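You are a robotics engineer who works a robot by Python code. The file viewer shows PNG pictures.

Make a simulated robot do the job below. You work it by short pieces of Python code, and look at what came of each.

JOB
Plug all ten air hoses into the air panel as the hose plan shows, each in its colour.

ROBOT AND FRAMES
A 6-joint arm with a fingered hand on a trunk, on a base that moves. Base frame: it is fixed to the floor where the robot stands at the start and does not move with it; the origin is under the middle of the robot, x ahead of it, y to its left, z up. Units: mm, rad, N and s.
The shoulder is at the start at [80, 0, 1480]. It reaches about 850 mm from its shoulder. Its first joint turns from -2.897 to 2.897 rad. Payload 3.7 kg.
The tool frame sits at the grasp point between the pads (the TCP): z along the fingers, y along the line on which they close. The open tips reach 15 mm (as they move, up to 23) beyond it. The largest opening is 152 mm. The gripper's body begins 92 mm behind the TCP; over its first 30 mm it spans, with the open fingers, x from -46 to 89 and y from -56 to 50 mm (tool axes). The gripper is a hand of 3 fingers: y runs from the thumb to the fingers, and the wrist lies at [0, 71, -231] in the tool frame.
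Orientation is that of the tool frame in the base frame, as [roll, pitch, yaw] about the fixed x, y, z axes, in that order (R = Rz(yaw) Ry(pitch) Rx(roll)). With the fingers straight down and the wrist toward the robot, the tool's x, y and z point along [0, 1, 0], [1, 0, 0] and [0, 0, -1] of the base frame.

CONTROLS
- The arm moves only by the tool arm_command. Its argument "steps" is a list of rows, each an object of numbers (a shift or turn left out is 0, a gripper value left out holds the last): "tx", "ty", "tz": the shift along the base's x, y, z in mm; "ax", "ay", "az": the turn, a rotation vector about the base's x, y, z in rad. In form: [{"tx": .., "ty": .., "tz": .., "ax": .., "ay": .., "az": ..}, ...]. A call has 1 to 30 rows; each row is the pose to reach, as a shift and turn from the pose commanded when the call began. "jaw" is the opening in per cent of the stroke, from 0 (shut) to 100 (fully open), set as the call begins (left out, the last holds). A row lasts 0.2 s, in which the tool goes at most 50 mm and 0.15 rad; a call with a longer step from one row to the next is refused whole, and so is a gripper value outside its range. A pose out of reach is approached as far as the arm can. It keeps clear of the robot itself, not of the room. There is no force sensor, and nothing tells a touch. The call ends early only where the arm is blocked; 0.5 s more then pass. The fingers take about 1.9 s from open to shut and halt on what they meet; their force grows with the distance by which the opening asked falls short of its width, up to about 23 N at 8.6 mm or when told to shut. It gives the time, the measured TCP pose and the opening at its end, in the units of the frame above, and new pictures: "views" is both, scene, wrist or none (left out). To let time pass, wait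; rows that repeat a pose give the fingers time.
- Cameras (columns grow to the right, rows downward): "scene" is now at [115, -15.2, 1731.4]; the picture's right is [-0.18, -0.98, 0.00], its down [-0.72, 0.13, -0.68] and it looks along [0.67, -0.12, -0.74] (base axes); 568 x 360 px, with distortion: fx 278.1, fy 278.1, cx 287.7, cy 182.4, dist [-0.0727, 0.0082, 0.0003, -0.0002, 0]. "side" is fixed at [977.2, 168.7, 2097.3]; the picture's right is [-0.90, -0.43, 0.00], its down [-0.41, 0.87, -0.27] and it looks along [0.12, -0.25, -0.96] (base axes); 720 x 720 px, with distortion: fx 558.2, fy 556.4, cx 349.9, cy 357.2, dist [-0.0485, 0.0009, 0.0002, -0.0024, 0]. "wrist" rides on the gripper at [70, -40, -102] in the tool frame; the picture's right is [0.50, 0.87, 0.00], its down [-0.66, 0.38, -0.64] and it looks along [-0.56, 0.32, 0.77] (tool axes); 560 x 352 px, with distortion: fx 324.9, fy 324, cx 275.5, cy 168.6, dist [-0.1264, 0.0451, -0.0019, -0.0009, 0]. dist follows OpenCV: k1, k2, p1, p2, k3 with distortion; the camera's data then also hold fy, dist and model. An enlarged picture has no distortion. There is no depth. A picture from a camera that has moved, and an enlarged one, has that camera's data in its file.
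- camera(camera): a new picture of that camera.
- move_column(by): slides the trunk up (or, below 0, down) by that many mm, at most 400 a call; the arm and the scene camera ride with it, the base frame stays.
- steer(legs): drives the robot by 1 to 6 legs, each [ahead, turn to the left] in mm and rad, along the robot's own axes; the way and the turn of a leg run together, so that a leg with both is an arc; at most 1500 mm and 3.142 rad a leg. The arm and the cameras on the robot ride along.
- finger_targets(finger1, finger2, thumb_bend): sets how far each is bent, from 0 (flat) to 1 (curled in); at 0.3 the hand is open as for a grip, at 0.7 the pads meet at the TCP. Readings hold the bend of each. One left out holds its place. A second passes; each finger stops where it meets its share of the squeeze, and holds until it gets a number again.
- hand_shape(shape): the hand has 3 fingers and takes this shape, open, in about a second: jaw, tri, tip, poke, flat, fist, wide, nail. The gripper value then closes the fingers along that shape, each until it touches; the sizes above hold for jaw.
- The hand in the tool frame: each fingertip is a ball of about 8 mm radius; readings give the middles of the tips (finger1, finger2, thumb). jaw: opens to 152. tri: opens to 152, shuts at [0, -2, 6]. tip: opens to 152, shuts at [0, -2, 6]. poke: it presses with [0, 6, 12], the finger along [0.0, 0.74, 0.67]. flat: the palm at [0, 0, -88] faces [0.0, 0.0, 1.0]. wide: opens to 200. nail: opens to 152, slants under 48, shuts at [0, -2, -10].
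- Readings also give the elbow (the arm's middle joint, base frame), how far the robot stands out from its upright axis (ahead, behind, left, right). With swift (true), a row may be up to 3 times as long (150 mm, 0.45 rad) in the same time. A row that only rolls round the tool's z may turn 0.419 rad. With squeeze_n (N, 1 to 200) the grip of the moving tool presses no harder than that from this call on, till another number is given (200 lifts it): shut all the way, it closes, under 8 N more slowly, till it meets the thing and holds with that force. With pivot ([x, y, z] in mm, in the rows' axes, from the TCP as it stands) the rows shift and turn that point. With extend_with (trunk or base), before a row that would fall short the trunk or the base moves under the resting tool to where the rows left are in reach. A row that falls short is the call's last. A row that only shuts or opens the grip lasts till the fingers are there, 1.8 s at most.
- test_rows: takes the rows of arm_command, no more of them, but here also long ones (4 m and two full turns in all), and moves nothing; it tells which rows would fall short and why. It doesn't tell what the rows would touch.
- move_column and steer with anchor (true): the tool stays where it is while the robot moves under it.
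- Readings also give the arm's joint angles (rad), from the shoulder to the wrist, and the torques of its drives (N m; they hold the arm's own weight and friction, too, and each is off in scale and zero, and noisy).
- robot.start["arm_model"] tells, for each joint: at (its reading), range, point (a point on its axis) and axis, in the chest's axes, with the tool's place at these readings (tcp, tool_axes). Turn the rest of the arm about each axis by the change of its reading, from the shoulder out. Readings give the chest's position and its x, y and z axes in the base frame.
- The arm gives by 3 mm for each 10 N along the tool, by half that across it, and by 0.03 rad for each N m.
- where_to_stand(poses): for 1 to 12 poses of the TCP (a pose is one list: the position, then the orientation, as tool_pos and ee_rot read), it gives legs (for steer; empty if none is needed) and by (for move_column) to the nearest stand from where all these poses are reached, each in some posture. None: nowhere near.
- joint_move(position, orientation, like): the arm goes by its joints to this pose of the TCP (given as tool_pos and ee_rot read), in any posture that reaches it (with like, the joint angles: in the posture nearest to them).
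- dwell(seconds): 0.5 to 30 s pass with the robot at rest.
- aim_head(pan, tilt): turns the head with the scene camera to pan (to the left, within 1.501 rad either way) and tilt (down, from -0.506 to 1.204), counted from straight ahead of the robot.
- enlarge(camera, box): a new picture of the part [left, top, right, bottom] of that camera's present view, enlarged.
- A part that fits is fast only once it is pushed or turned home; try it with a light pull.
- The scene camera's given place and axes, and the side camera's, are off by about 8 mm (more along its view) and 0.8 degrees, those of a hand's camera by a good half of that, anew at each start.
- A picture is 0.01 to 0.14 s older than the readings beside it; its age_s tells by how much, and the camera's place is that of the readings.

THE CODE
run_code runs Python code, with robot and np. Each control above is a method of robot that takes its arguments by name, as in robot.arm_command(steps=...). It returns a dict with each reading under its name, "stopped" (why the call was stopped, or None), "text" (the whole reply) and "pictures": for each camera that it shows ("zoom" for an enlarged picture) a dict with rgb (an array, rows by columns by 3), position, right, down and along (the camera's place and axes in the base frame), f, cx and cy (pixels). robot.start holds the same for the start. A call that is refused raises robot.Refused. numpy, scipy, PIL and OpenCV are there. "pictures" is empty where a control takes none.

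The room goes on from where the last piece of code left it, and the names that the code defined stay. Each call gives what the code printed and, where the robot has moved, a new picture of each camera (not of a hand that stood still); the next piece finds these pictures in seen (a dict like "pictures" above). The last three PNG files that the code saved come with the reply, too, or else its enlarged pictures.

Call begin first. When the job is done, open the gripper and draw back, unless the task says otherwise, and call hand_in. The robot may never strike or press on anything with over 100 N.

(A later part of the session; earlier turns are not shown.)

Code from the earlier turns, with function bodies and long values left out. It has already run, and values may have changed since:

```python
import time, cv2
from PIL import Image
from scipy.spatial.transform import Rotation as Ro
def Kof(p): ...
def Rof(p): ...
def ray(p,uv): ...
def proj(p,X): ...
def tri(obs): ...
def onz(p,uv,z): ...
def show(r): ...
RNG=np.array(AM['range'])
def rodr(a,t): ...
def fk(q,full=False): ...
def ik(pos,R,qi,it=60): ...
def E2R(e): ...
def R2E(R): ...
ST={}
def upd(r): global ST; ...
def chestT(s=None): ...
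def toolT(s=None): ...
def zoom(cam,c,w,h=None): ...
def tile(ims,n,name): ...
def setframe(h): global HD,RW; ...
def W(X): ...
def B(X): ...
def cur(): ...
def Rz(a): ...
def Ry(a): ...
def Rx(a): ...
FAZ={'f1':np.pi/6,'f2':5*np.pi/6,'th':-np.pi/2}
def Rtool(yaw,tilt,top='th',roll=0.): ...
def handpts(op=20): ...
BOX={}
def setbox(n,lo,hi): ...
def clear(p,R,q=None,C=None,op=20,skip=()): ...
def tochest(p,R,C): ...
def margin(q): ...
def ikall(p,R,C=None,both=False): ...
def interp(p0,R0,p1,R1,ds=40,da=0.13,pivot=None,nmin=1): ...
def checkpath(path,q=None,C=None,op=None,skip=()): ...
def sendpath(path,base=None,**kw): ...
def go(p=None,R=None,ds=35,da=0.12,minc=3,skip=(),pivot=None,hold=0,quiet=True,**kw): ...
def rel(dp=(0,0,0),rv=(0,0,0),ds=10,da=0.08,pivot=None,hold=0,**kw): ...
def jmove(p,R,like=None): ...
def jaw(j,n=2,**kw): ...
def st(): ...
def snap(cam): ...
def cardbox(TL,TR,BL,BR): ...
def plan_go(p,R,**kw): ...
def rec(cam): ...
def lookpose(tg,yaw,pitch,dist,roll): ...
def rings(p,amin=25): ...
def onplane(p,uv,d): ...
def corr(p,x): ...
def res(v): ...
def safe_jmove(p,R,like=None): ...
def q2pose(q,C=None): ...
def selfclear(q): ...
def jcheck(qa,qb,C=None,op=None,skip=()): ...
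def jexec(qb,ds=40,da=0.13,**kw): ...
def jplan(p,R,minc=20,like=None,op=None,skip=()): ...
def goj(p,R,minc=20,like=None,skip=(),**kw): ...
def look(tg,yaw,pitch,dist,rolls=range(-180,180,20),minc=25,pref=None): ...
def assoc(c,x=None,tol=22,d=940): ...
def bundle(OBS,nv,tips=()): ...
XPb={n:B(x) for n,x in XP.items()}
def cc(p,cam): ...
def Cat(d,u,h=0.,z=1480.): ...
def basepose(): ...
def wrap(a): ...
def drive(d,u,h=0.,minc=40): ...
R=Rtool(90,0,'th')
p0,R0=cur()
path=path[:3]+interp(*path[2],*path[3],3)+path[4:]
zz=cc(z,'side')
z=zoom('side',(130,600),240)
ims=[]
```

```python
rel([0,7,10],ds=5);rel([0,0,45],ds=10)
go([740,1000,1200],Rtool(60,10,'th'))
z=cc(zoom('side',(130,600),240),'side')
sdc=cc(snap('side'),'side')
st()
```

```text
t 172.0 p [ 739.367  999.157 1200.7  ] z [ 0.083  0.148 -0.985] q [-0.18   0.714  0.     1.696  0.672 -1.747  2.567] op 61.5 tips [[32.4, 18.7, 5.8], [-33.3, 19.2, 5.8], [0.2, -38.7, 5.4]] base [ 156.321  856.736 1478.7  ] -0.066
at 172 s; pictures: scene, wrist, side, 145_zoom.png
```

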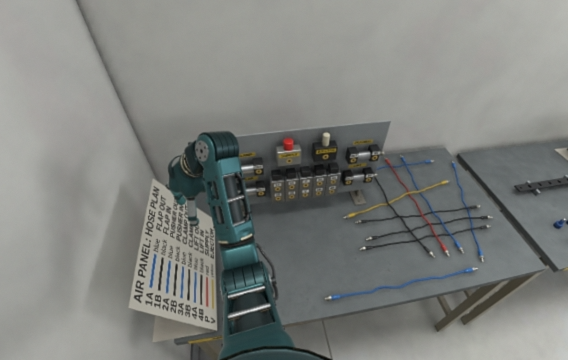

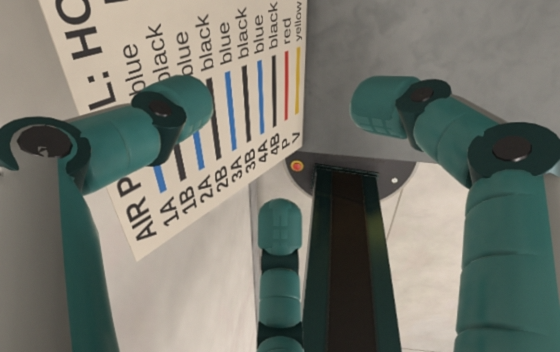

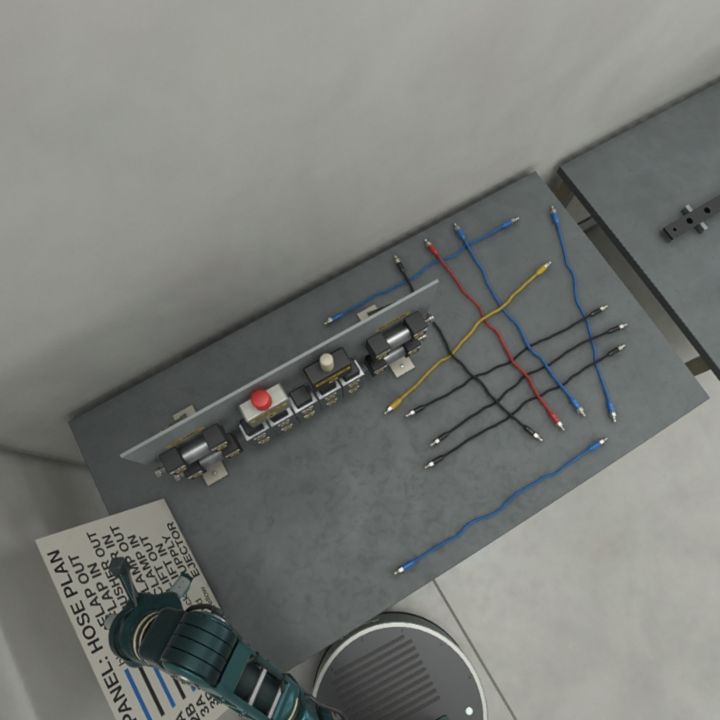

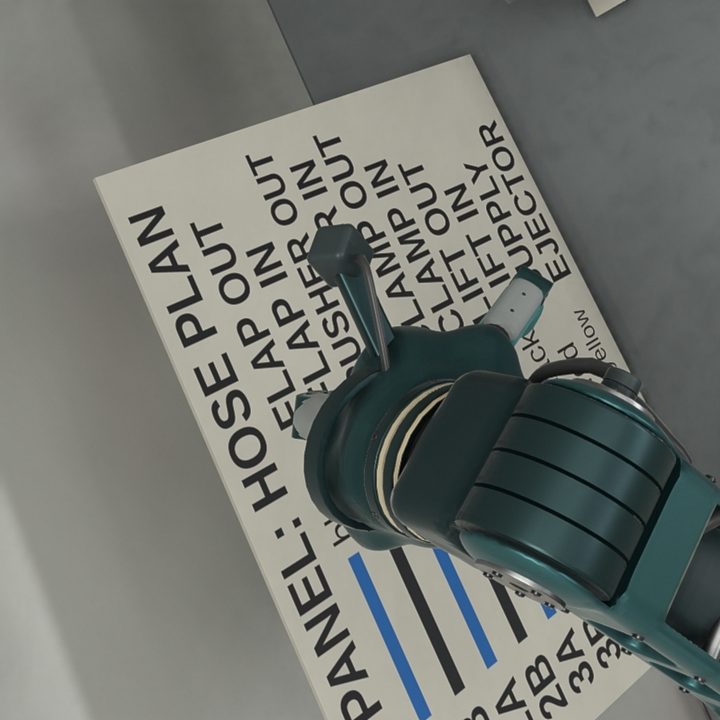

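```python
BRc=W(onz(z,(471,55),855));TRc=W(onz(z,(96,178),1112));BLc=W(onz(cc(seen['side'],'side'),(258,682),855));print(BRc,TRc,BLc)
e=(BLc-BRc)/np.linalg.norm(BLc-BRc)*420
cardbox(TRc+e,TRc,BRc+e,BRc);setbox('cardfoot',[535,1005,850],[970,1210,900])
C=Cat(-80,0)
for z_ in (858,1130):
 for top in ['th','f1','f2']:
  for tilt in ([45] if z_>900 else [0,45]):
   for dist in (250,400,550,680):
    o=''
    for yaw in range(-180,180,10):
        sol=[q for q in ikall(np.array([dist,0,z_],float),Rtool(yaw,tilt,top),C)]
        m=max([margin(q) for q in sol if q[5]<-0.15],default=0);m2=max([margin(q) for q in sol if q[5]>=-0.15],default=0)
        o+=('|' if yaw in(-90,0,90) else '')+('#' if m>0.2 else '+' if m>0.03 else 'o' if m2>0.03 else '.')
    print(z_,top,'%2d'%tilt,dist,o)
```

```text
[ 960.98 1017.85  855.  ] [ 960.226 1169.023 1112.   ] [ 541.351 1011.098  855.   ]
858 th  0 250 ......++#|########+|.+#######|##++.....
858 th  0 400 ...######|########+|.+#######|#######..
858 th  0 550 .........|.........|.........|.........
858 th  0 680 .........|.........|.........|.........
858 th 45 250 .........|+.++#####|.#####++.|+........
858 th 45 400 .........|....#####|.#####...|.........
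858 th 45 550 .........|.........|.........|.........
858 th 45 680 .........|.........|.........|.........
858 f1  0 250 #####+.+#|########+|+........|...++####
858 f1  0 400 #####+.+#|#########|####.....|#########
858 f1  0 550 .........|.........|.........|.........
858 f1  0 680 .........|.........|.........|.........
858 f1 45 250 #######++|..+######|####+++..|.++++####
858 f1 45 400 .......#+|o+#######|#######..|.........
858 f1 45 550 .........|....#####|#........|.........
858 f1 45 680 .........|.........|.........|.........
858 f2  0 250 #####++..|.........|++#######|##+.+####
858 f2  0 400 #########|#.....###|#########|##+.+####
858 f2  0 550 .........|.........|.........|.........
858 f2  0 680 .........|.........|.........|.........
858 f2 45 250 #####++++|...+++###|#######+.|.++######
858 f2 45 400 .........|...######|########+|o+#......
858 f2 45 550 .........|.........|######...|.........
858 f2 45 680 .........|.........|.........|.........
1130 th 45 250 .........|...++++..|...++++..|.........
1130 th 45 400 .........|.+#######|.#######+|.........
1130 th 45 550 .........|.########|.########|.........
1130 th 45 680 .........|.....####|.####....|.........
1130 f1 45 250 .........|.+.......|.........|.........
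1130 f1 45 400 ......+++|######+++|.........|.........
1130 f1 45 550 ........#|#########|++.......|.........
1130 f1 45 680 .........|...######|###......|.........
1130 f2 45 250 .........|.........|........+|.........
1130 f2 45 400 .........|.........|.+++#####|#+++.....
1130 f2 45 550 .........|........+|+########|##.......
1130 f2 45 680 .........|.......##|#######..|.........
at 172 s; pictures: none, as the robot has not moved
```

```python
QTR=np.array([0.0,0.3,0,2.3,0.0,-0.9,0.0])
def travel(q6=None):
    q=QTR.copy();qc=np.array(ST['joint angles']);q[6]=qc[6] if q6 is None else q6;q[4]=np.clip(qc[4],-0.6,0.6)
    goj(*q2pose(q),like=q)
travel(1.0);drive(290,330,20)
upd(robot.move_column(by=-80))
tip=W(XPb['bL']);print(tip)
print(look(tip+[0,-25,0],60,70,210))
st();w=cc(zoom('wrist',proj(cc(snap('wrist'),'wrist'),B(tip+[0,-25,0])),160),'wrist')
```

```text
base [ 300.  331. 1480.] 21.0
[582.37  670.404 856.881]
!! None head pan, tilt: [-0.099, 0.801]
Traceback (most recent call last):
  File "code37", line 9, in <module>
    print(look(tip+[0,-25,0],60,70,210))
          ~~~~^^^^^^^^^^^^^^^^^^^^^^^^^
RuntimeError: stopped
at 192 s; pictures: scene, wrist, side
```

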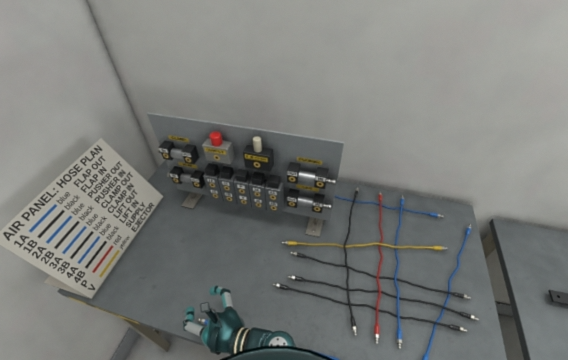

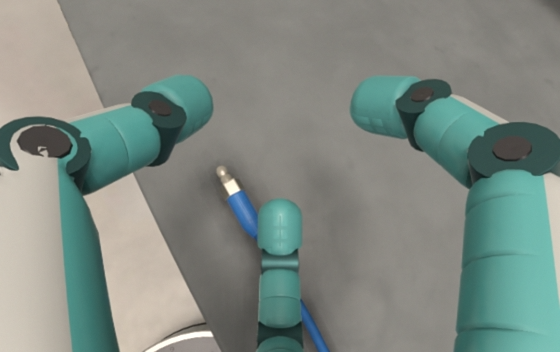

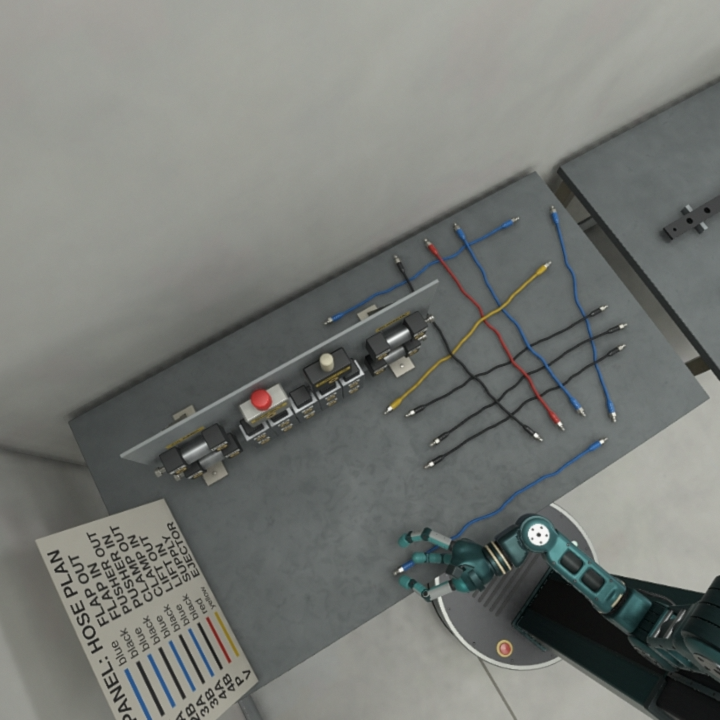

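```python
print(ST['text']);st()
w=cc(zoom('wrist',(240,200),130),'wrist');z=cc(zoom('side',(410,565),60),'side')
```

```text
time: 192.0
tool_pos: [844.1, 189.2, 943.6]
ee_rot: [-2.48, -0.901, -0.381]
opening: 61.5
shape: jaw
bend: [0.54, 0.54, 0.54]
fingertips: [[32.4, 18.7, 5.8], [-33.6, 19.1, 5.9], [0.2, -38.7, 5.4]]
joint angles: [0.045, -0.387, 0.0, 1.937, 1.44, -1.293, 0.675]
joint torques: [0.36, 1.84, 0.13, 6.11, 0.93, -0.01, -0.15]
elbow: [421.8, 113.8, 1068.9]
out of reach, approached as far as the arm can: row 14 (row 14: the arm would meet the robot's body; short by 8.0 mm and 0.017 rad)
joints allow a turn about the tool's z of: [0.0, -3.84]
trunk travel left (down, up): [-760.0, 80.0]
robot x, y, heading: [433.5, 106.2, -0.225]
stands out: [425.0, 268.0, 304.0, 304.0]
chest position: [433.3, 108.4, 1399.2]
chest axes: [[0.9748, -0.2232, 0.0002], [0.2232, 0.9748, 0.0], [-0.0002, 0.0001, 1.0]]
head pan, tilt: [-0.099, 0.801]
t 192.0 p [595.177 627.747 943.6  ] z [ 0.477  0.73  -0.49 ] q [ 0.045 -0.387  0.     1.937  1.44  -1.293  0.675] op 61.5 tips [[32.4, 18.7, 5.8], [-33.6, 19.1, 5.9], [0.2, -38.7, 5.4]] base [ 299.232  331.602 1399.2  ] 0.367
at 192 s; pictures: 154_zoom.png, 155_zoom.png
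```

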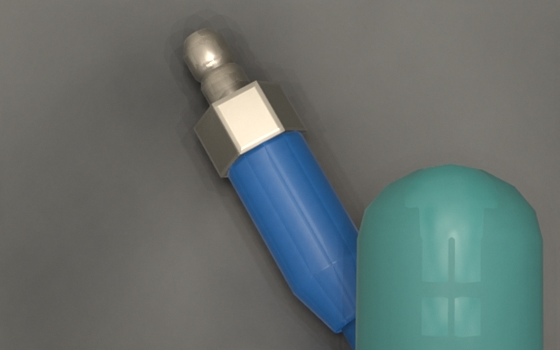

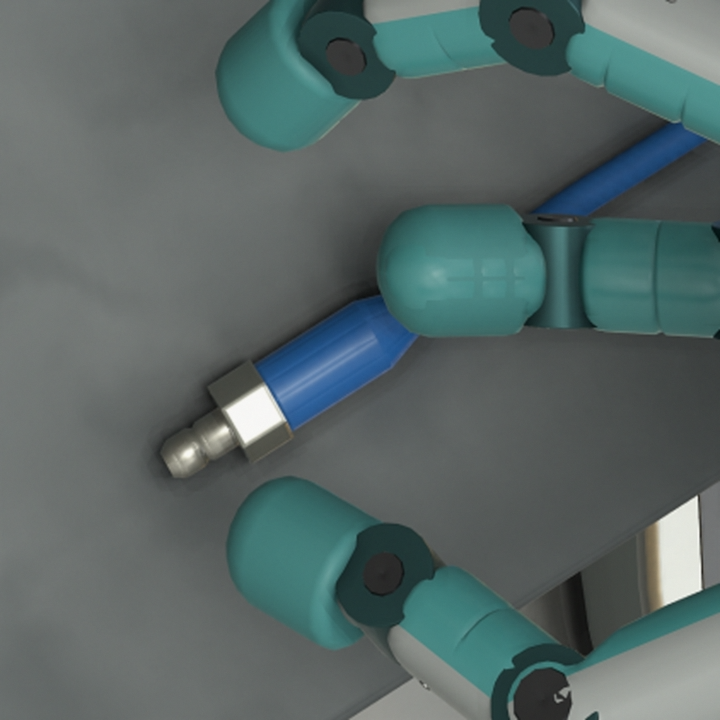

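```python
lib=r'''
RNG[1,0]=-0.30
def sendpath(path,base=None,**kw):
    p0,R0=base or cur()
    for i in range(0,len(path),30):
        rows=[]
        for p,R in path[i:i+30]:
            t=B(p-p0);a=B(Ro.from_matrix(R@R0.T).as_rotvec())
            rows.append(dict(zip(['tx','ty','tz','ax','ay','az'],[float(x) for x in np.r_[t,a]])))
        r=upd(robot.arm_command(steps=rows,**kw))
        if r['stopped'] or 'short' in r['text']:
            print('!!',r['stopped'],[l for l in r['text'].split('\n') if 'short' in l or 'block' in l]);raise RuntimeError('stopped')
        p0,R0=path[min(i+29,len(path)-1)]
    return r
def qual(p,R,C,op=25,skip=('table',),sgn=None):
    best=(-1,None)
    for q in ikall(p,R,C):
        if sgn is not None and np.sign(q[6])!=sgn:continue
        m=min(margin(q),-q[5]*0.8,(q[3]-0.45)*0.6,0.45)
        if m>best[0]:best=(m,q)
    return best
def armclear(q,C):
    _,P,_=fk(q,True);P=W(P@C[:3,:3].T+C[:3,3])
    X=np.array([P[2]*(1-t)+P[4]*t for t in np.linspace(0,1,6)]+[P[1]*(1-t)+P[2]*t for t in np.linspace(0.3,1,4)]);rad=np.r_[[48]*6,[58]*4];m=1e9
    for n,(c,h,Rb) in BOX.items():
        D=np.abs((X-c)@Rb)-h;m=min(m,(np.linalg.norm(np.maximum(D,0),axis=1)+np.minimum(D.max(1),0)-rad).min())
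    return m
def stand(poses,sgn=None,zs=(1480,1400,1320),ds=range(60,421,60),us=None,hs=(0,),n=3,stay=0.0):
    b,h0=basepose();uc=np.mean([p[1] for p,R in poses]);out=[]
    cand=[(d,u,h,z) for d in ds for u in (us if us is not None else np.arange(uc-480,min(uc+481,870),60)) for h in hs for z in zs]+[(b[0],b[1],np.degrees(h0),z) for z in list(zs)+[b[2]]]
    for d,u,h,z in cand:
        C=Cat(d,u,h,z);m=9;qs=[]
        for p,R in poses:
            mm,q=qual(p,R,C,sgn=sgn if not qs or abs(qs[-1][6])<2 else np.sign(qs[-1][6]));m=min(m,mm)
            if m<=0.03:break
            qs.append(q)
        if m<=0.03:continue
        m=min(m,min(armclear(q,C) for q in qs)/120)
        out.append((m+(stay if (d,u)==(b[0],b[1]) else 0)-1e-4*np.hypot(d-b[0],u-b[1])*0.5-1e-4*abs(z-b[2])*0.3,round(m,2),(round(d),round(u),round(h),round(z)),qs))
    out.sort(key=lambda x:-x[0]);return out[:n]
def column(z):
    dz=z-basepose()[0][2];lo,hi=ST['trunk travel left (down, up)'];dz=float(np.clip(dz,lo,hi))
    if abs(dz)>3:upd(robot.move_column(by=dz))
def gripT(G,yaw,tilt=45,top='th',r=16.7,roll=0):
    R=Rtool(yaw,tilt,top,roll);az=FAZ[top];m=np.array([-r/2*np.cos(az),-r/2*np.sin(az),6]);return np.array(G,float)-R@m,R
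'''
open('lib6.py','w').write(lib);exec(lib)
t1=W(onz(z,(163,465),857));t2=W(onz(z,(372,338),857));t3=W(onz(z,(230,427),857));t4=W(onz(z,(275,402),857))
print(t1,[np.linalg.norm(t1-x) for x in (t3,t4,t2)]);ax=(t1-t2)/np.linalg.norm(t1-t2);yaw=np.degrees(np.arctan2(ax[1],ax[0]));print(yaw)
print(W(onz(w,(199,33),857)),W(onz(w,(327,280),857)))
G=t1-ax*37;G[2]=858
p,R=gripT(G,yaw,48)
t=time.time()
for o in stand([(p,R),(p+[0,0,120],R)],hs=(30,),us=np.arange(0,500,50)):print(o[1:])
print(time.time()-t)
```

```text
[582.029 670.747 857.   ] [np.float64(13.58246993281599), np.float64(22.685208242204013), np.float64(43.21587418387367)]
89.05735040899613
[581.738 669.461 857.   ] [580.052 625.457 857.   ]
(0.45, (180, 250, 30, 1320), [array([ 0.157,  0.159,  0.   ,  1.474,  1.508, -1.191,  1.652]), array([ 0.157,  0.212,  0.   ,  1.865,  1.346, -1.256,  2.119])])
(0.45, (180, 200, 30, 1320), [array([ 0.031,  0.224,  0.   ,  1.384,  1.51 , -1.064,  1.633]), array([ 0.031,  0.269,  0.   ,  1.781,  1.286, -1.142,  2.122])])
(0.45, (120, 350, 30, 1320), [array([ 0.456,  0.278,  0.   ,  1.306,  1.535, -1.487,  1.587]), array([ 0.456,  0.315,  0.   ,  1.711,  1.503, -1.511,  2.03 ])])
0.21398210525512695
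at 192 s; pictures: none, as the robot has not moved
```

```python
rel([0,0,120],ds=30)
drive(180,250,30);column(1320)
jaw(19)
goj(p+[0,0,60],R);go(p+[0,0,18],R,ds=10);st()
def aimat(X):
    b,h=basepose();v=np.array(X,float)-b-[100*np.cos(h),100*np.sin(h),250]
    return upd(robot.aim_head(pan=float(np.clip(wrap(np.arctan2(v[1],v[0])-h),-1.5,1.5)),tilt=float(np.clip(np.arctan2(-v[2],np.hypot(v[0],v[1])),-0.5,1.2))))
aimat(G)
LAST={}
def zat(cam,X,mm=120):
    """zoom of about mm width round table-frame point X"""
    if cam!='side':base=cc(snap(cam),cam)
    else:base=sdc
    X=B(X);c=proj(base,X);dep=(X-base['position'])@base['along'];w=max(mm*base['f']/dep,30)
    w=min(w,{'scene':568,'wrist':560,'side':720}[cam])
    z=cc(zoom(cam,c,w),cam);z['T']=cur();LAST[cam]=z;return z
def three(X,mm=120,name='a.png',marks=()):
    zs=[zat('wrist',X,mm),zat('scene',X,mm*1.3),zat('side',X,mm)];ims=[]
    for z in zs:
        im=z['rgb'].copy()
        for m in marks:
            u=proj(z,B(m));cv2.drawMarker(im,(int(round(u[0])),int(round(u[1]))),(255,0,255),cv2.MARKER_CROSS,9,1)
        ims.append(im)
    o=np.zeros((720,1290,3),np.uint8);o[:ims[0].shape[0],:ims[0].shape[1]]=ims[0];o[360:360+ims[1].shape[0],:ims[1].shape[1]]=ims[1][:360];o[:ims[2].shape[0],570:570+ims[2].shape[1]]=ims[2]
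    Image.fromarray(o).save(name);return zs
def tipsW():
    p,R=cur();return np.array(ST['fingertips'])@R.T+p
three(G,marks=list(tipsW())+[t1,G]);
```

```text
!! None ["out of reach, approached as far as the arm can: row 1 (row 1: the arm would meet the robot's body; short by 29.0 mm and 0.0 rad)"]
Traceback (most recent call last):
  File "code40", line 2, in <module>
    rel([0,0,120],ds=30)
    ~~~^^^^^^^^^^^^^^^^^
RuntimeError: stopped
at 192 s; pictures: scene, wrist, side
```

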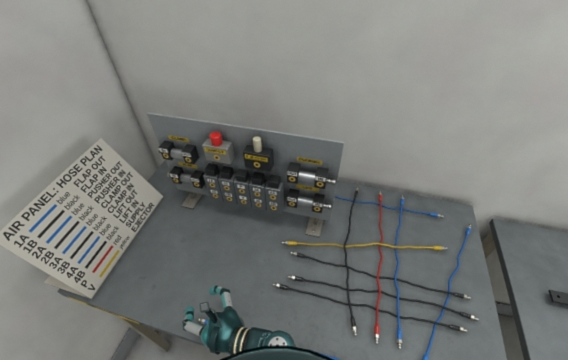

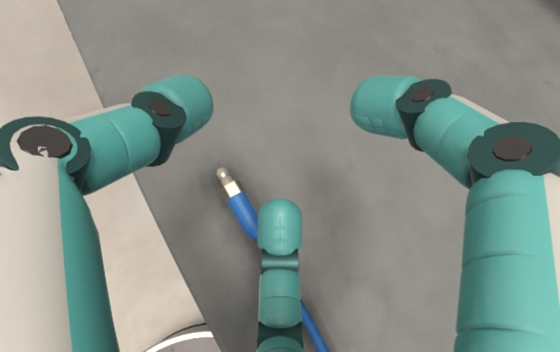

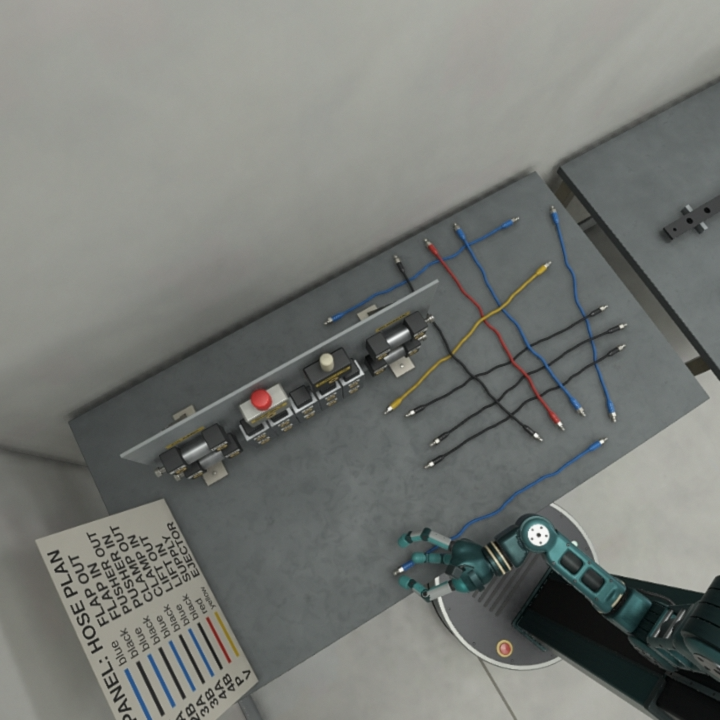

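```python
pa,Ra=cur()
rel([90,40,100],ds=30);st();print(cur()[0]-pa)
drive(180,250,30);column(1320)
jaw(19)
goj(p+[0,0,60],R);go(p+[0,0,18],R,ds=10);st()
def aimat(X):
    b,h=basepose();v=np.array(X,float)-b-[100*np.cos(h),100*np.sin(h),250]
    return upd(robot.aim_head(pan=float(np.clip(wrap(np.arctan2(v[1],v[0])-h),-1.5,1.5)),tilt=float(np.clip(np.arctan2(-v[2],np.hypot(v[0],v[1])),-0.5,1.2))))
aimat(G)
LAST={}
def zat(cam,X,mm=120):
    """zoom of about mm width round table-frame point X"""
    if cam!='side':base=cc(snap(cam),cam)
    else:base=sdc
    X=B(X);c=proj(base,X);dep=(X-base['position'])@base['along'];w=max(mm*base['f']/dep,30)
    w=min(w,{'scene':568,'wrist':560,'side':720}[cam])
    z=cc(zoom(cam,c,w),cam);z['T']=cur();LAST[cam]=z;return z
def three(X,mm=120,name='a.png',marks=()):
    zs=[zat('wrist',X,mm),zat('scene',X,mm*1.3),zat('side',X,mm)];ims=[]
    for z in zs:
        im=z['rgb'].copy()
        for m in marks:
            u=proj(z,B(m));cv2.drawMarker(im,(int(round(u[0])),int(round(u[1]))),(255,0,255),cv2.MARKER_CROSS,9,1)
        ims.append(im)
    o=np.zeros((720,1290,3),np.uint8);o[:ims[0].shape[0],:ims[0].shape[1]]=ims[0];o[360:360+ims[1].shape[0],:ims[1].shape[1]]=ims[1][:360];o[:ims[2].shape[0],570:570+ims[2].shape[1]]=ims[2]
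    Image.fromarray(o).save(name);return zs
def tipsW():
    p,R=cur();return np.array(ST['fingertips'])@R.T+p
three(G,marks=list(tipsW())+[t1,G]);
```

```text
t 194.0 p [ 683.209  666.886 1041.7  ] z [ 0.476  0.729 -0.492] q [ 0.009 -0.08   0.     2.061  1.318 -1.342  1.121] op 61.5 tips [[32.4, 18.7, 5.8], [-33.6, 19.1, 5.9], [0.2, -38.7, 5.4]] base [ 299.232  331.602 1399.2  ] 0.367
[88.814 37.617 98.3  ]
base [ 180.  249. 1401.] 30.1
t 204.2 p [581.92  635.466 885.8  ] z [ 0.012  0.744 -0.668] q [ 0.159  0.155  0.     1.548  1.484 -1.196  1.724] op 29.0 tips [[19.9, 10.5, 5.9], [-19.5, 11.1, 6.3], [0.6, -22.9, 5.7]] base [ 180.732  249.227 1317.5  ] 0.526
at 205 s; pictures: scene, wrist, side, a.png
```

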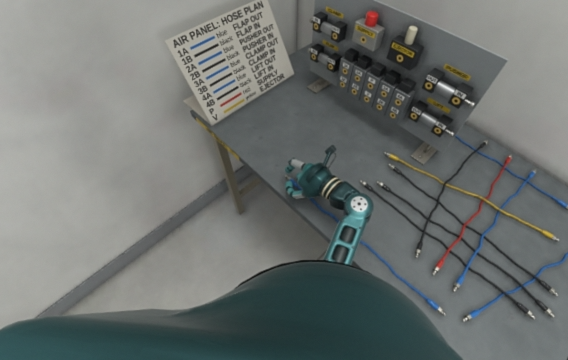

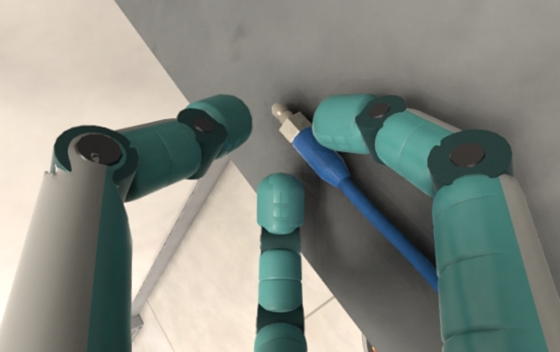

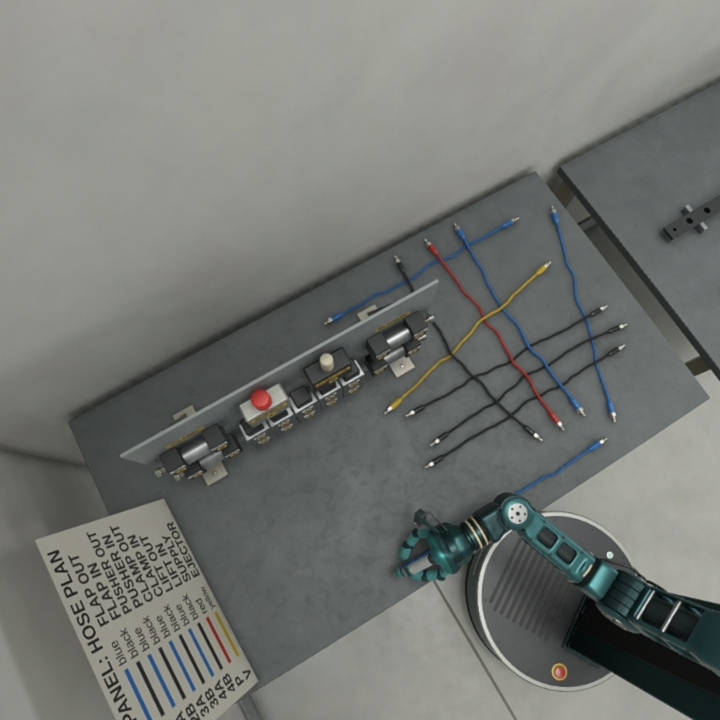

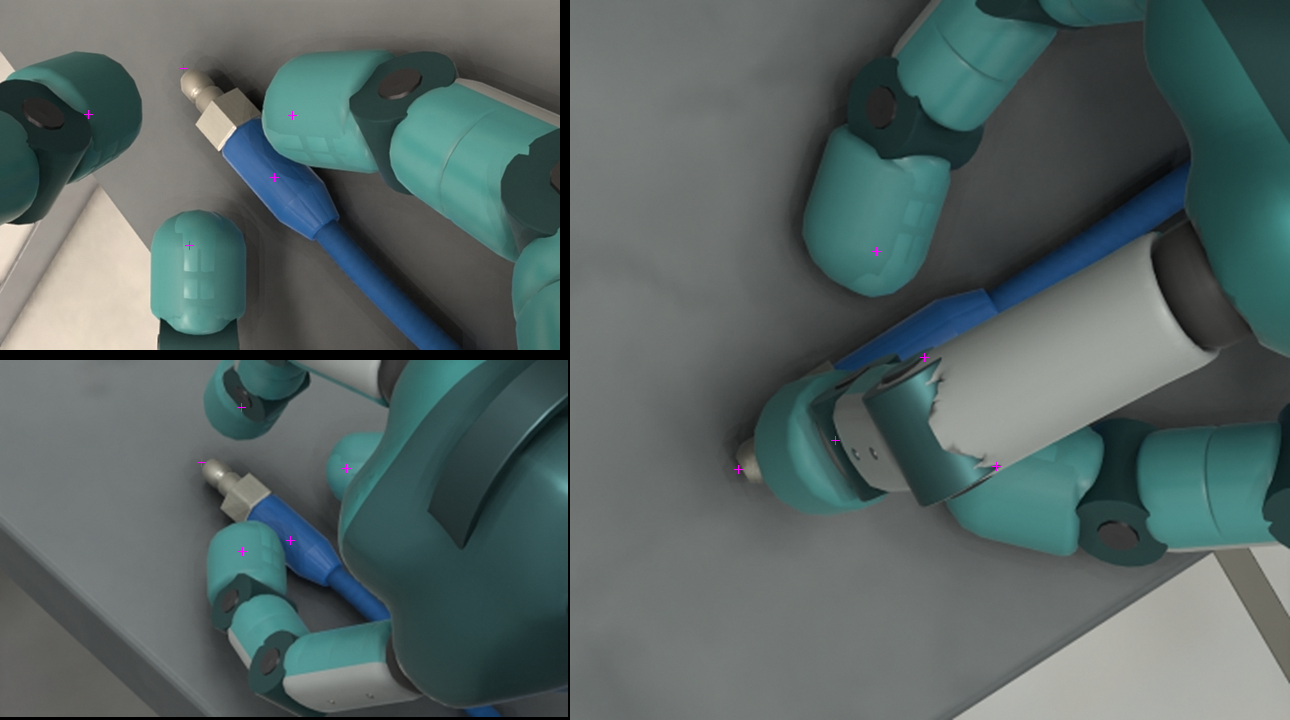

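```python
go(p+[0,0,9],R,ds=5,skip=('table',))
for i in range(6):
    rel([0,0,-1.5],hold=1);print(round(cur()[0][2],1),np.round(tipsW()[:,2],1),ST['joint torques'],np.round(cur()[1][:,2],3))
three(G,marks=list(tipsW())+[t1,G]);
```

```text
875.4 [863.5 863.  888.8] [0.46, 9.36, -0.05, 5.75, 1.05, 0.15, -0.08] [ 0.008  0.748 -0.663]
872.7 [860.8 860.3 886.1] [-0.32, 9.46, 0.18, 5.22, 1.07, 0.13, -0.06] [ 0.008  0.748 -0.663]
872.3 [860.4 859.9 885.7] [0.51, 8.66, -0.4, 6.09, 1.02, 0.03, -0.11] [ 0.008  0.748 -0.663]
871.4 [859.  859.  884.8] [-0.01, 7.39, 0.24, 5.05, 0.6, -0.06, 0.09] [ 0.009  0.748 -0.663]
871.2 [858.8 858.7 884.6] [-0.31, 6.3, 0.18, 4.87, 0.35, -0.26, 0.07] [ 0.011  0.75  -0.662]
871.2 [858.8 858.7 884.6] [0.36, 6.31, 0.2, 3.75, -0.25, -0.12, 0.06] [ 0.012  0.75  -0.661]
at 210 s; pictures: scene, wrist, side, a.png
```

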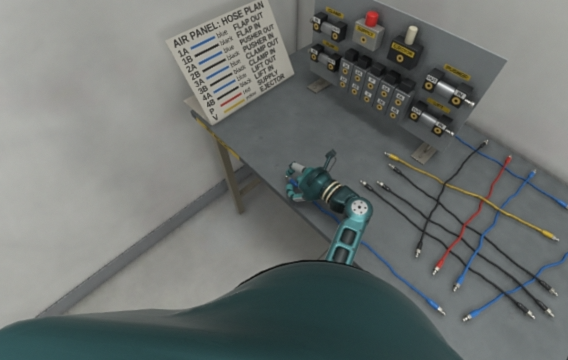

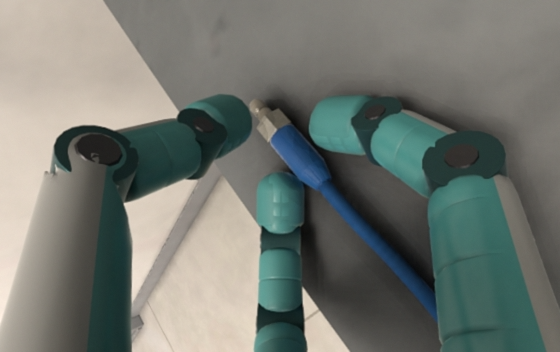

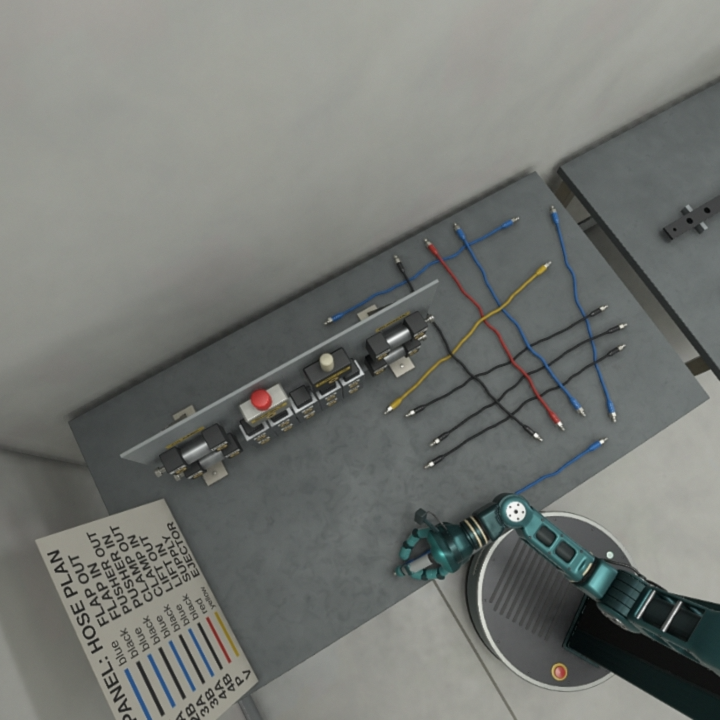

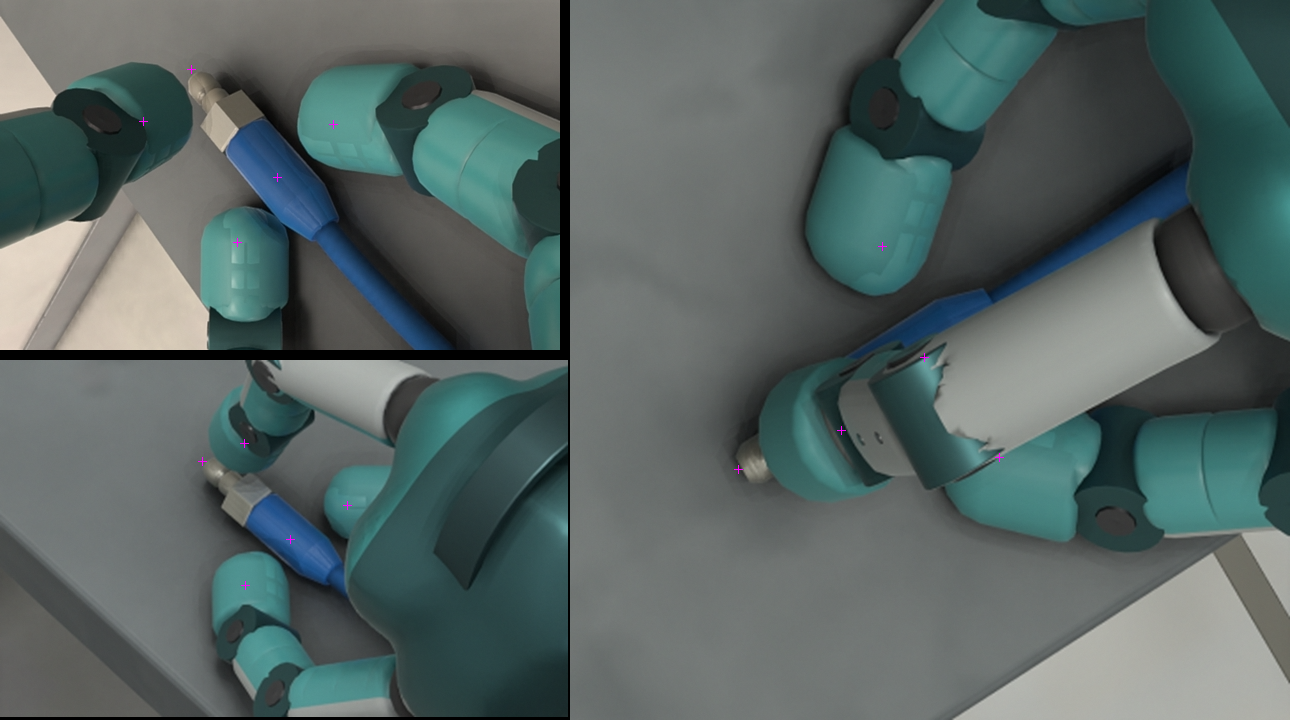

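```python
r=upd(robot.finger_targets(finger1=0.72,finger2=0.72));st();print(ST['bend'],ST['joint torques']);print(tipsW())
three(G,marks=list(tipsW())+[t1,G]);
```

```text
t 210.9 p [580.819 633.16  871.7  ] z [ 0.011  0.75  -0.661] q [ 0.166  0.155  0.     1.484  1.518 -1.197  1.656] op 18.3 tips [[12.6, 8.2, 8.8], [-16.4, 9.3, 7.6], [0.6, -22.9, 5.7]] base [ 180.065  249.502 1319.6  ] 0.526
[0.65, 0.64, 0.63] [-0.11, 5.76, 0.05, 3.87, -0.42, -0.22, 0.02]
[[593.413 634.135 859.705]
 [564.39  632.986 859.731]
 [581.765 652.562 885.114]]
at 211 s; pictures: scene, wrist, side, a.png
```

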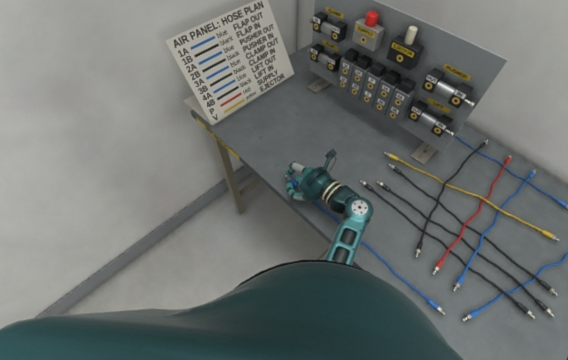

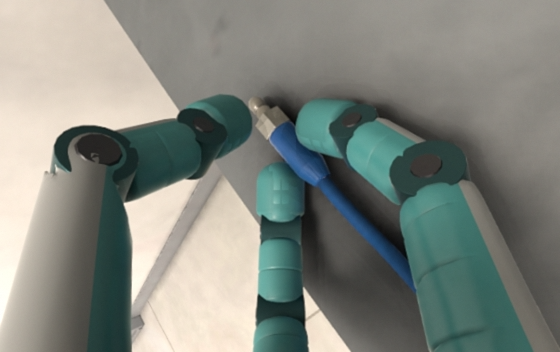

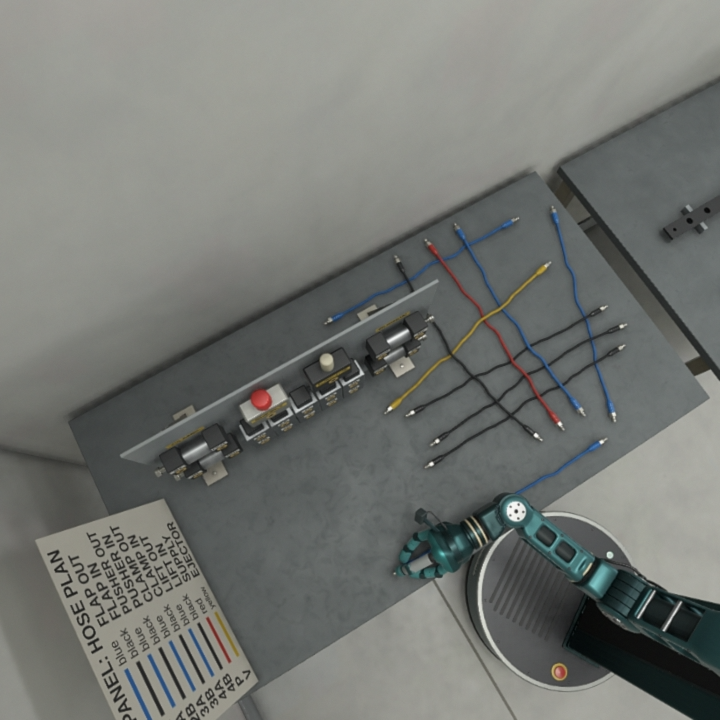

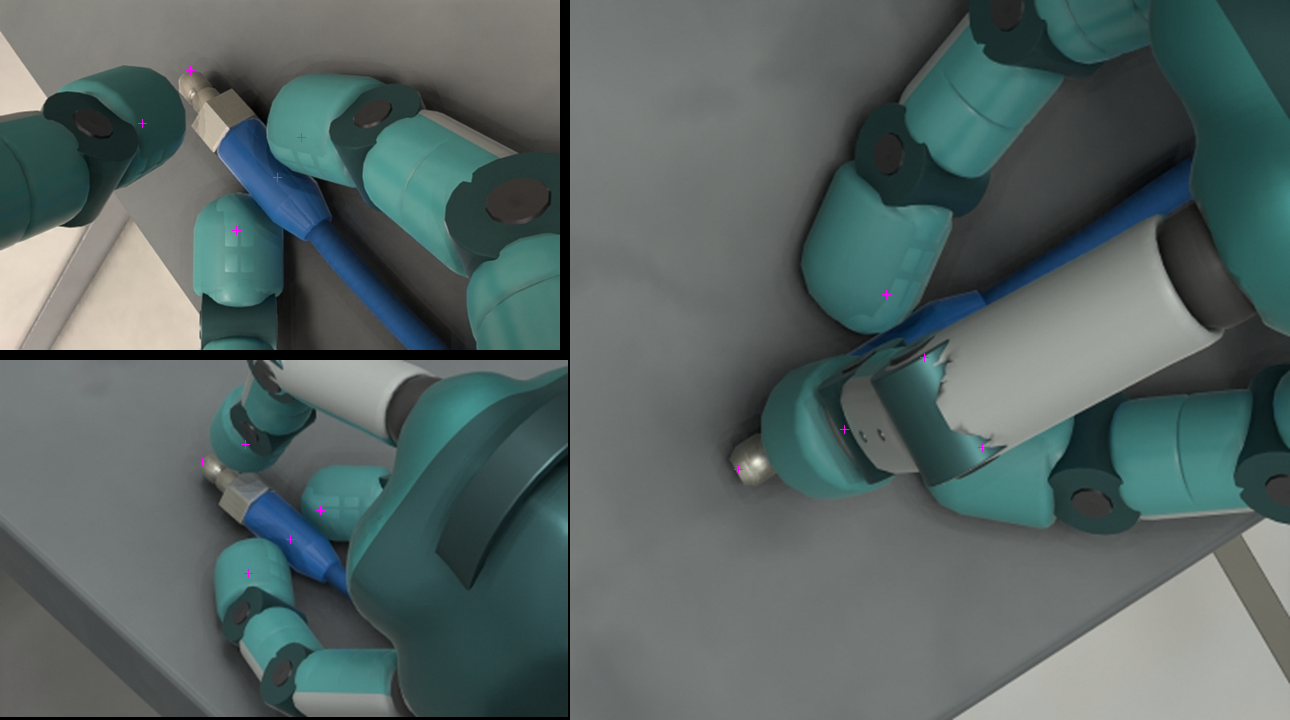

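```python
rel([0,0,10],ds=3);st();print(ST['bend'])
rel([0,0,50],ds=8);st();print(ST['bend'])
three(tipsW()[:2].mean(0),marks=list(tipsW()));
```

```text
t 212.3 p [583.008 633.667 876.3  ] z [ 0.01   0.748 -0.664] q [ 0.164  0.155  0.     1.511  1.504 -1.197  1.689] op 20.2 tips [[15.1, 8.8, 12.5], [-16.9, 10.3, 10.7], [0.6, -22.9, 5.7]] base [ 180.893  250.781 1318.3  ] 0.526
[0.63, 0.63, 0.63]
t 214.0 p [582.647 633.666 928.9  ] z [ 0.01   0.748 -0.664] q [ 0.162  0.166  0.     1.691  1.431 -1.216  1.892] op 19.8 tips [[15.5, 8.6, 12.1], [-16.7, 9.3, 10.4], [0.6, -22.9, 5.7]] base [ 180.866  250.642 1318.4  ] 0.526
[0.63, 0.63, 0.63]
at 214 s; pictures: scene, wrist, side, a.png
```

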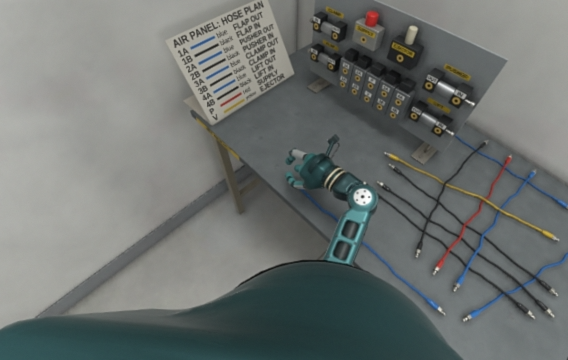

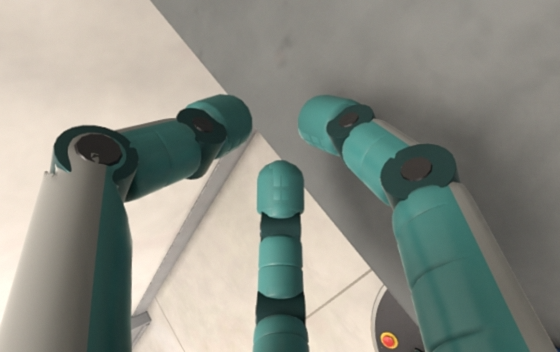

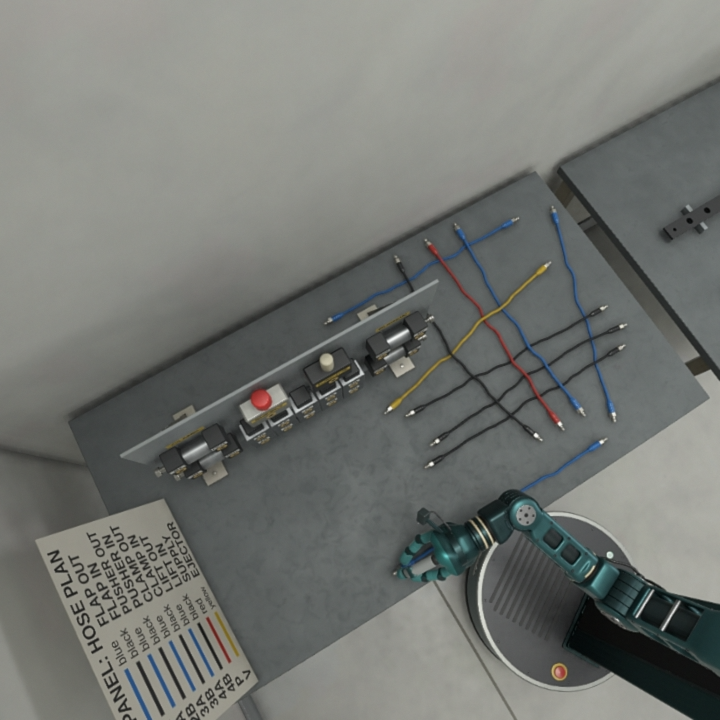

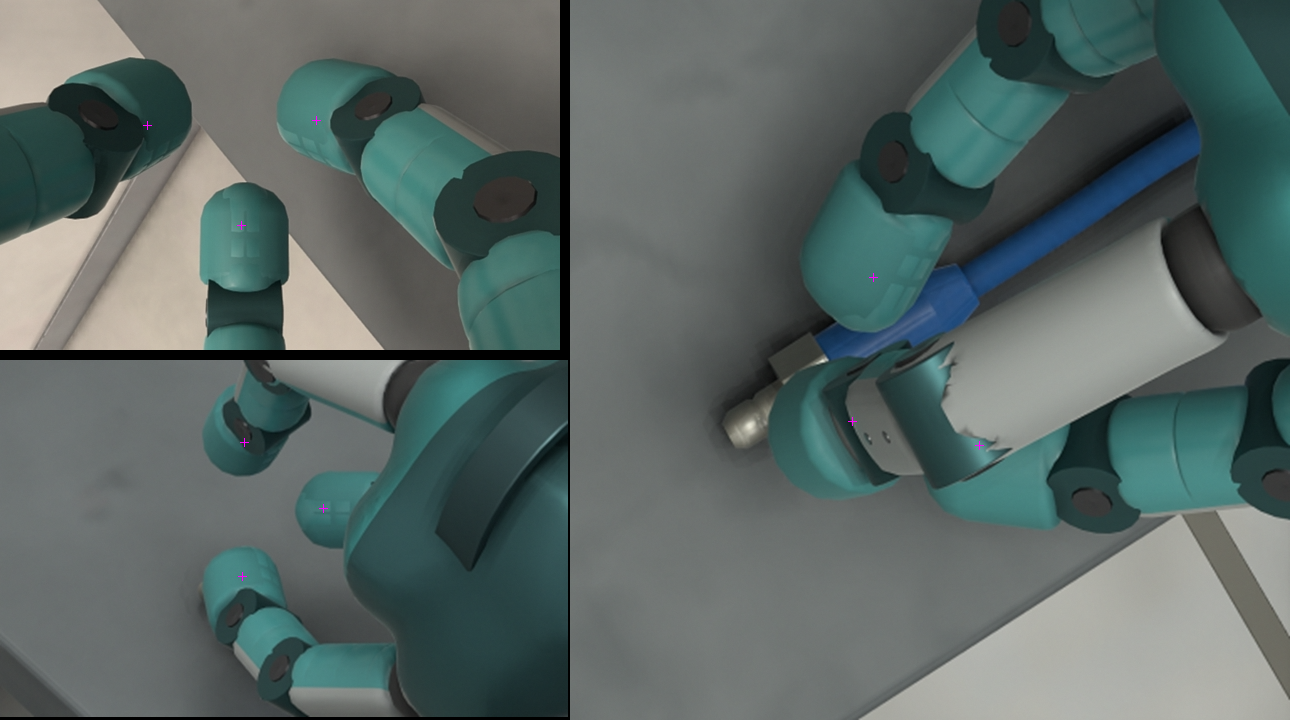

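```python
rel([0,0,50],ds=25)
def rz():
    t=np.array(ST['fingertips']);return np.round(np.c_[t[:,0]*np.cos(list(FAZ.values()))+t[:,1]*np.sin(list(FAZ.values())),t[:,2]],1).tolist()
ims=[]
for b in [0.3,0.45,0.55,0.58,0.61,0.63,0.65,0.67,0.69,0.72]:
    upd(robot.finger_targets(finger1=b,finger2=b,thumb_bend=b));print(b,ST['bend'],rz())
upd(robot.finger_targets(finger1=0.62,finger2=0.62))
for b in [0.75,0.8,0.9,1.0]:
    upd(robot.finger_targets(thumb_bend=b));print(b,ST['bend'],rz());ims.append(snap('wrist')['rgb'])
tile(ims,2,'a.png')
```

```text
0.3 [0.4, 0.37, 0.45] [[63.4, 12.7], [69.2, 10.8], [70.3, 7.6]]
0.45 [0.42, 0.43, 0.43] [[61.3, 6.9], [60.0, 6.9], [54.2, 6.1]]
0.55 [0.55, 0.55, 0.55] [[38.2, 5.9], [37.0, 5.6], [36.3, 6.2]]
0.58 [0.57, 0.57, 0.57] [[34.1, 6.8], [32.5, 6.1], [32.8, 5.7]]
0.61 [0.61, 0.61, 0.61] [[25.6, 5.9], [25.3, 6.4], [24.2, 5.9]]
0.63 [0.63, 0.63, 0.63] [[21.1, 5.6], [22.0, 6.0], [22.3, 5.7]]
0.65 [0.65, 0.65, 0.65] [[18.3, 5.5], [18.5, 6.1], [18.0, 5.9]]
0.67 [0.67, 0.67, 0.67] [[15.2, 6.0], [14.7, 5.5], [13.9, 6.0]]
0.69 [0.69, 0.69, 0.69] [[9.7, 5.8], [10.0, 6.1], [9.6, 5.5]]
0.72 [0.7, 0.7, 0.7] [[7.8, 6.3], [8.4, 6.3], [8.8, 5.5]]
0.75 [0.62, 0.62, 0.75] [[23.3, 6.8], [23.2, 5.7], [-0.6, 1.0]]
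0.8 [0.62, 0.62, 0.83] [[23.3, 6.8], [23.2, 5.7], [-9.0, -8.7]]
0.9 [0.62, 0.62, 0.92] [[23.3, 6.8], [23.2, 5.7], [-22.3, -26.7]]
1.0 [0.62, 0.62, 1.0] [[23.3, 6.8], [23.2, 5.7], [-28.5, -39.7]]
at 230 s; pictures: scene, wrist, side, a.png
```

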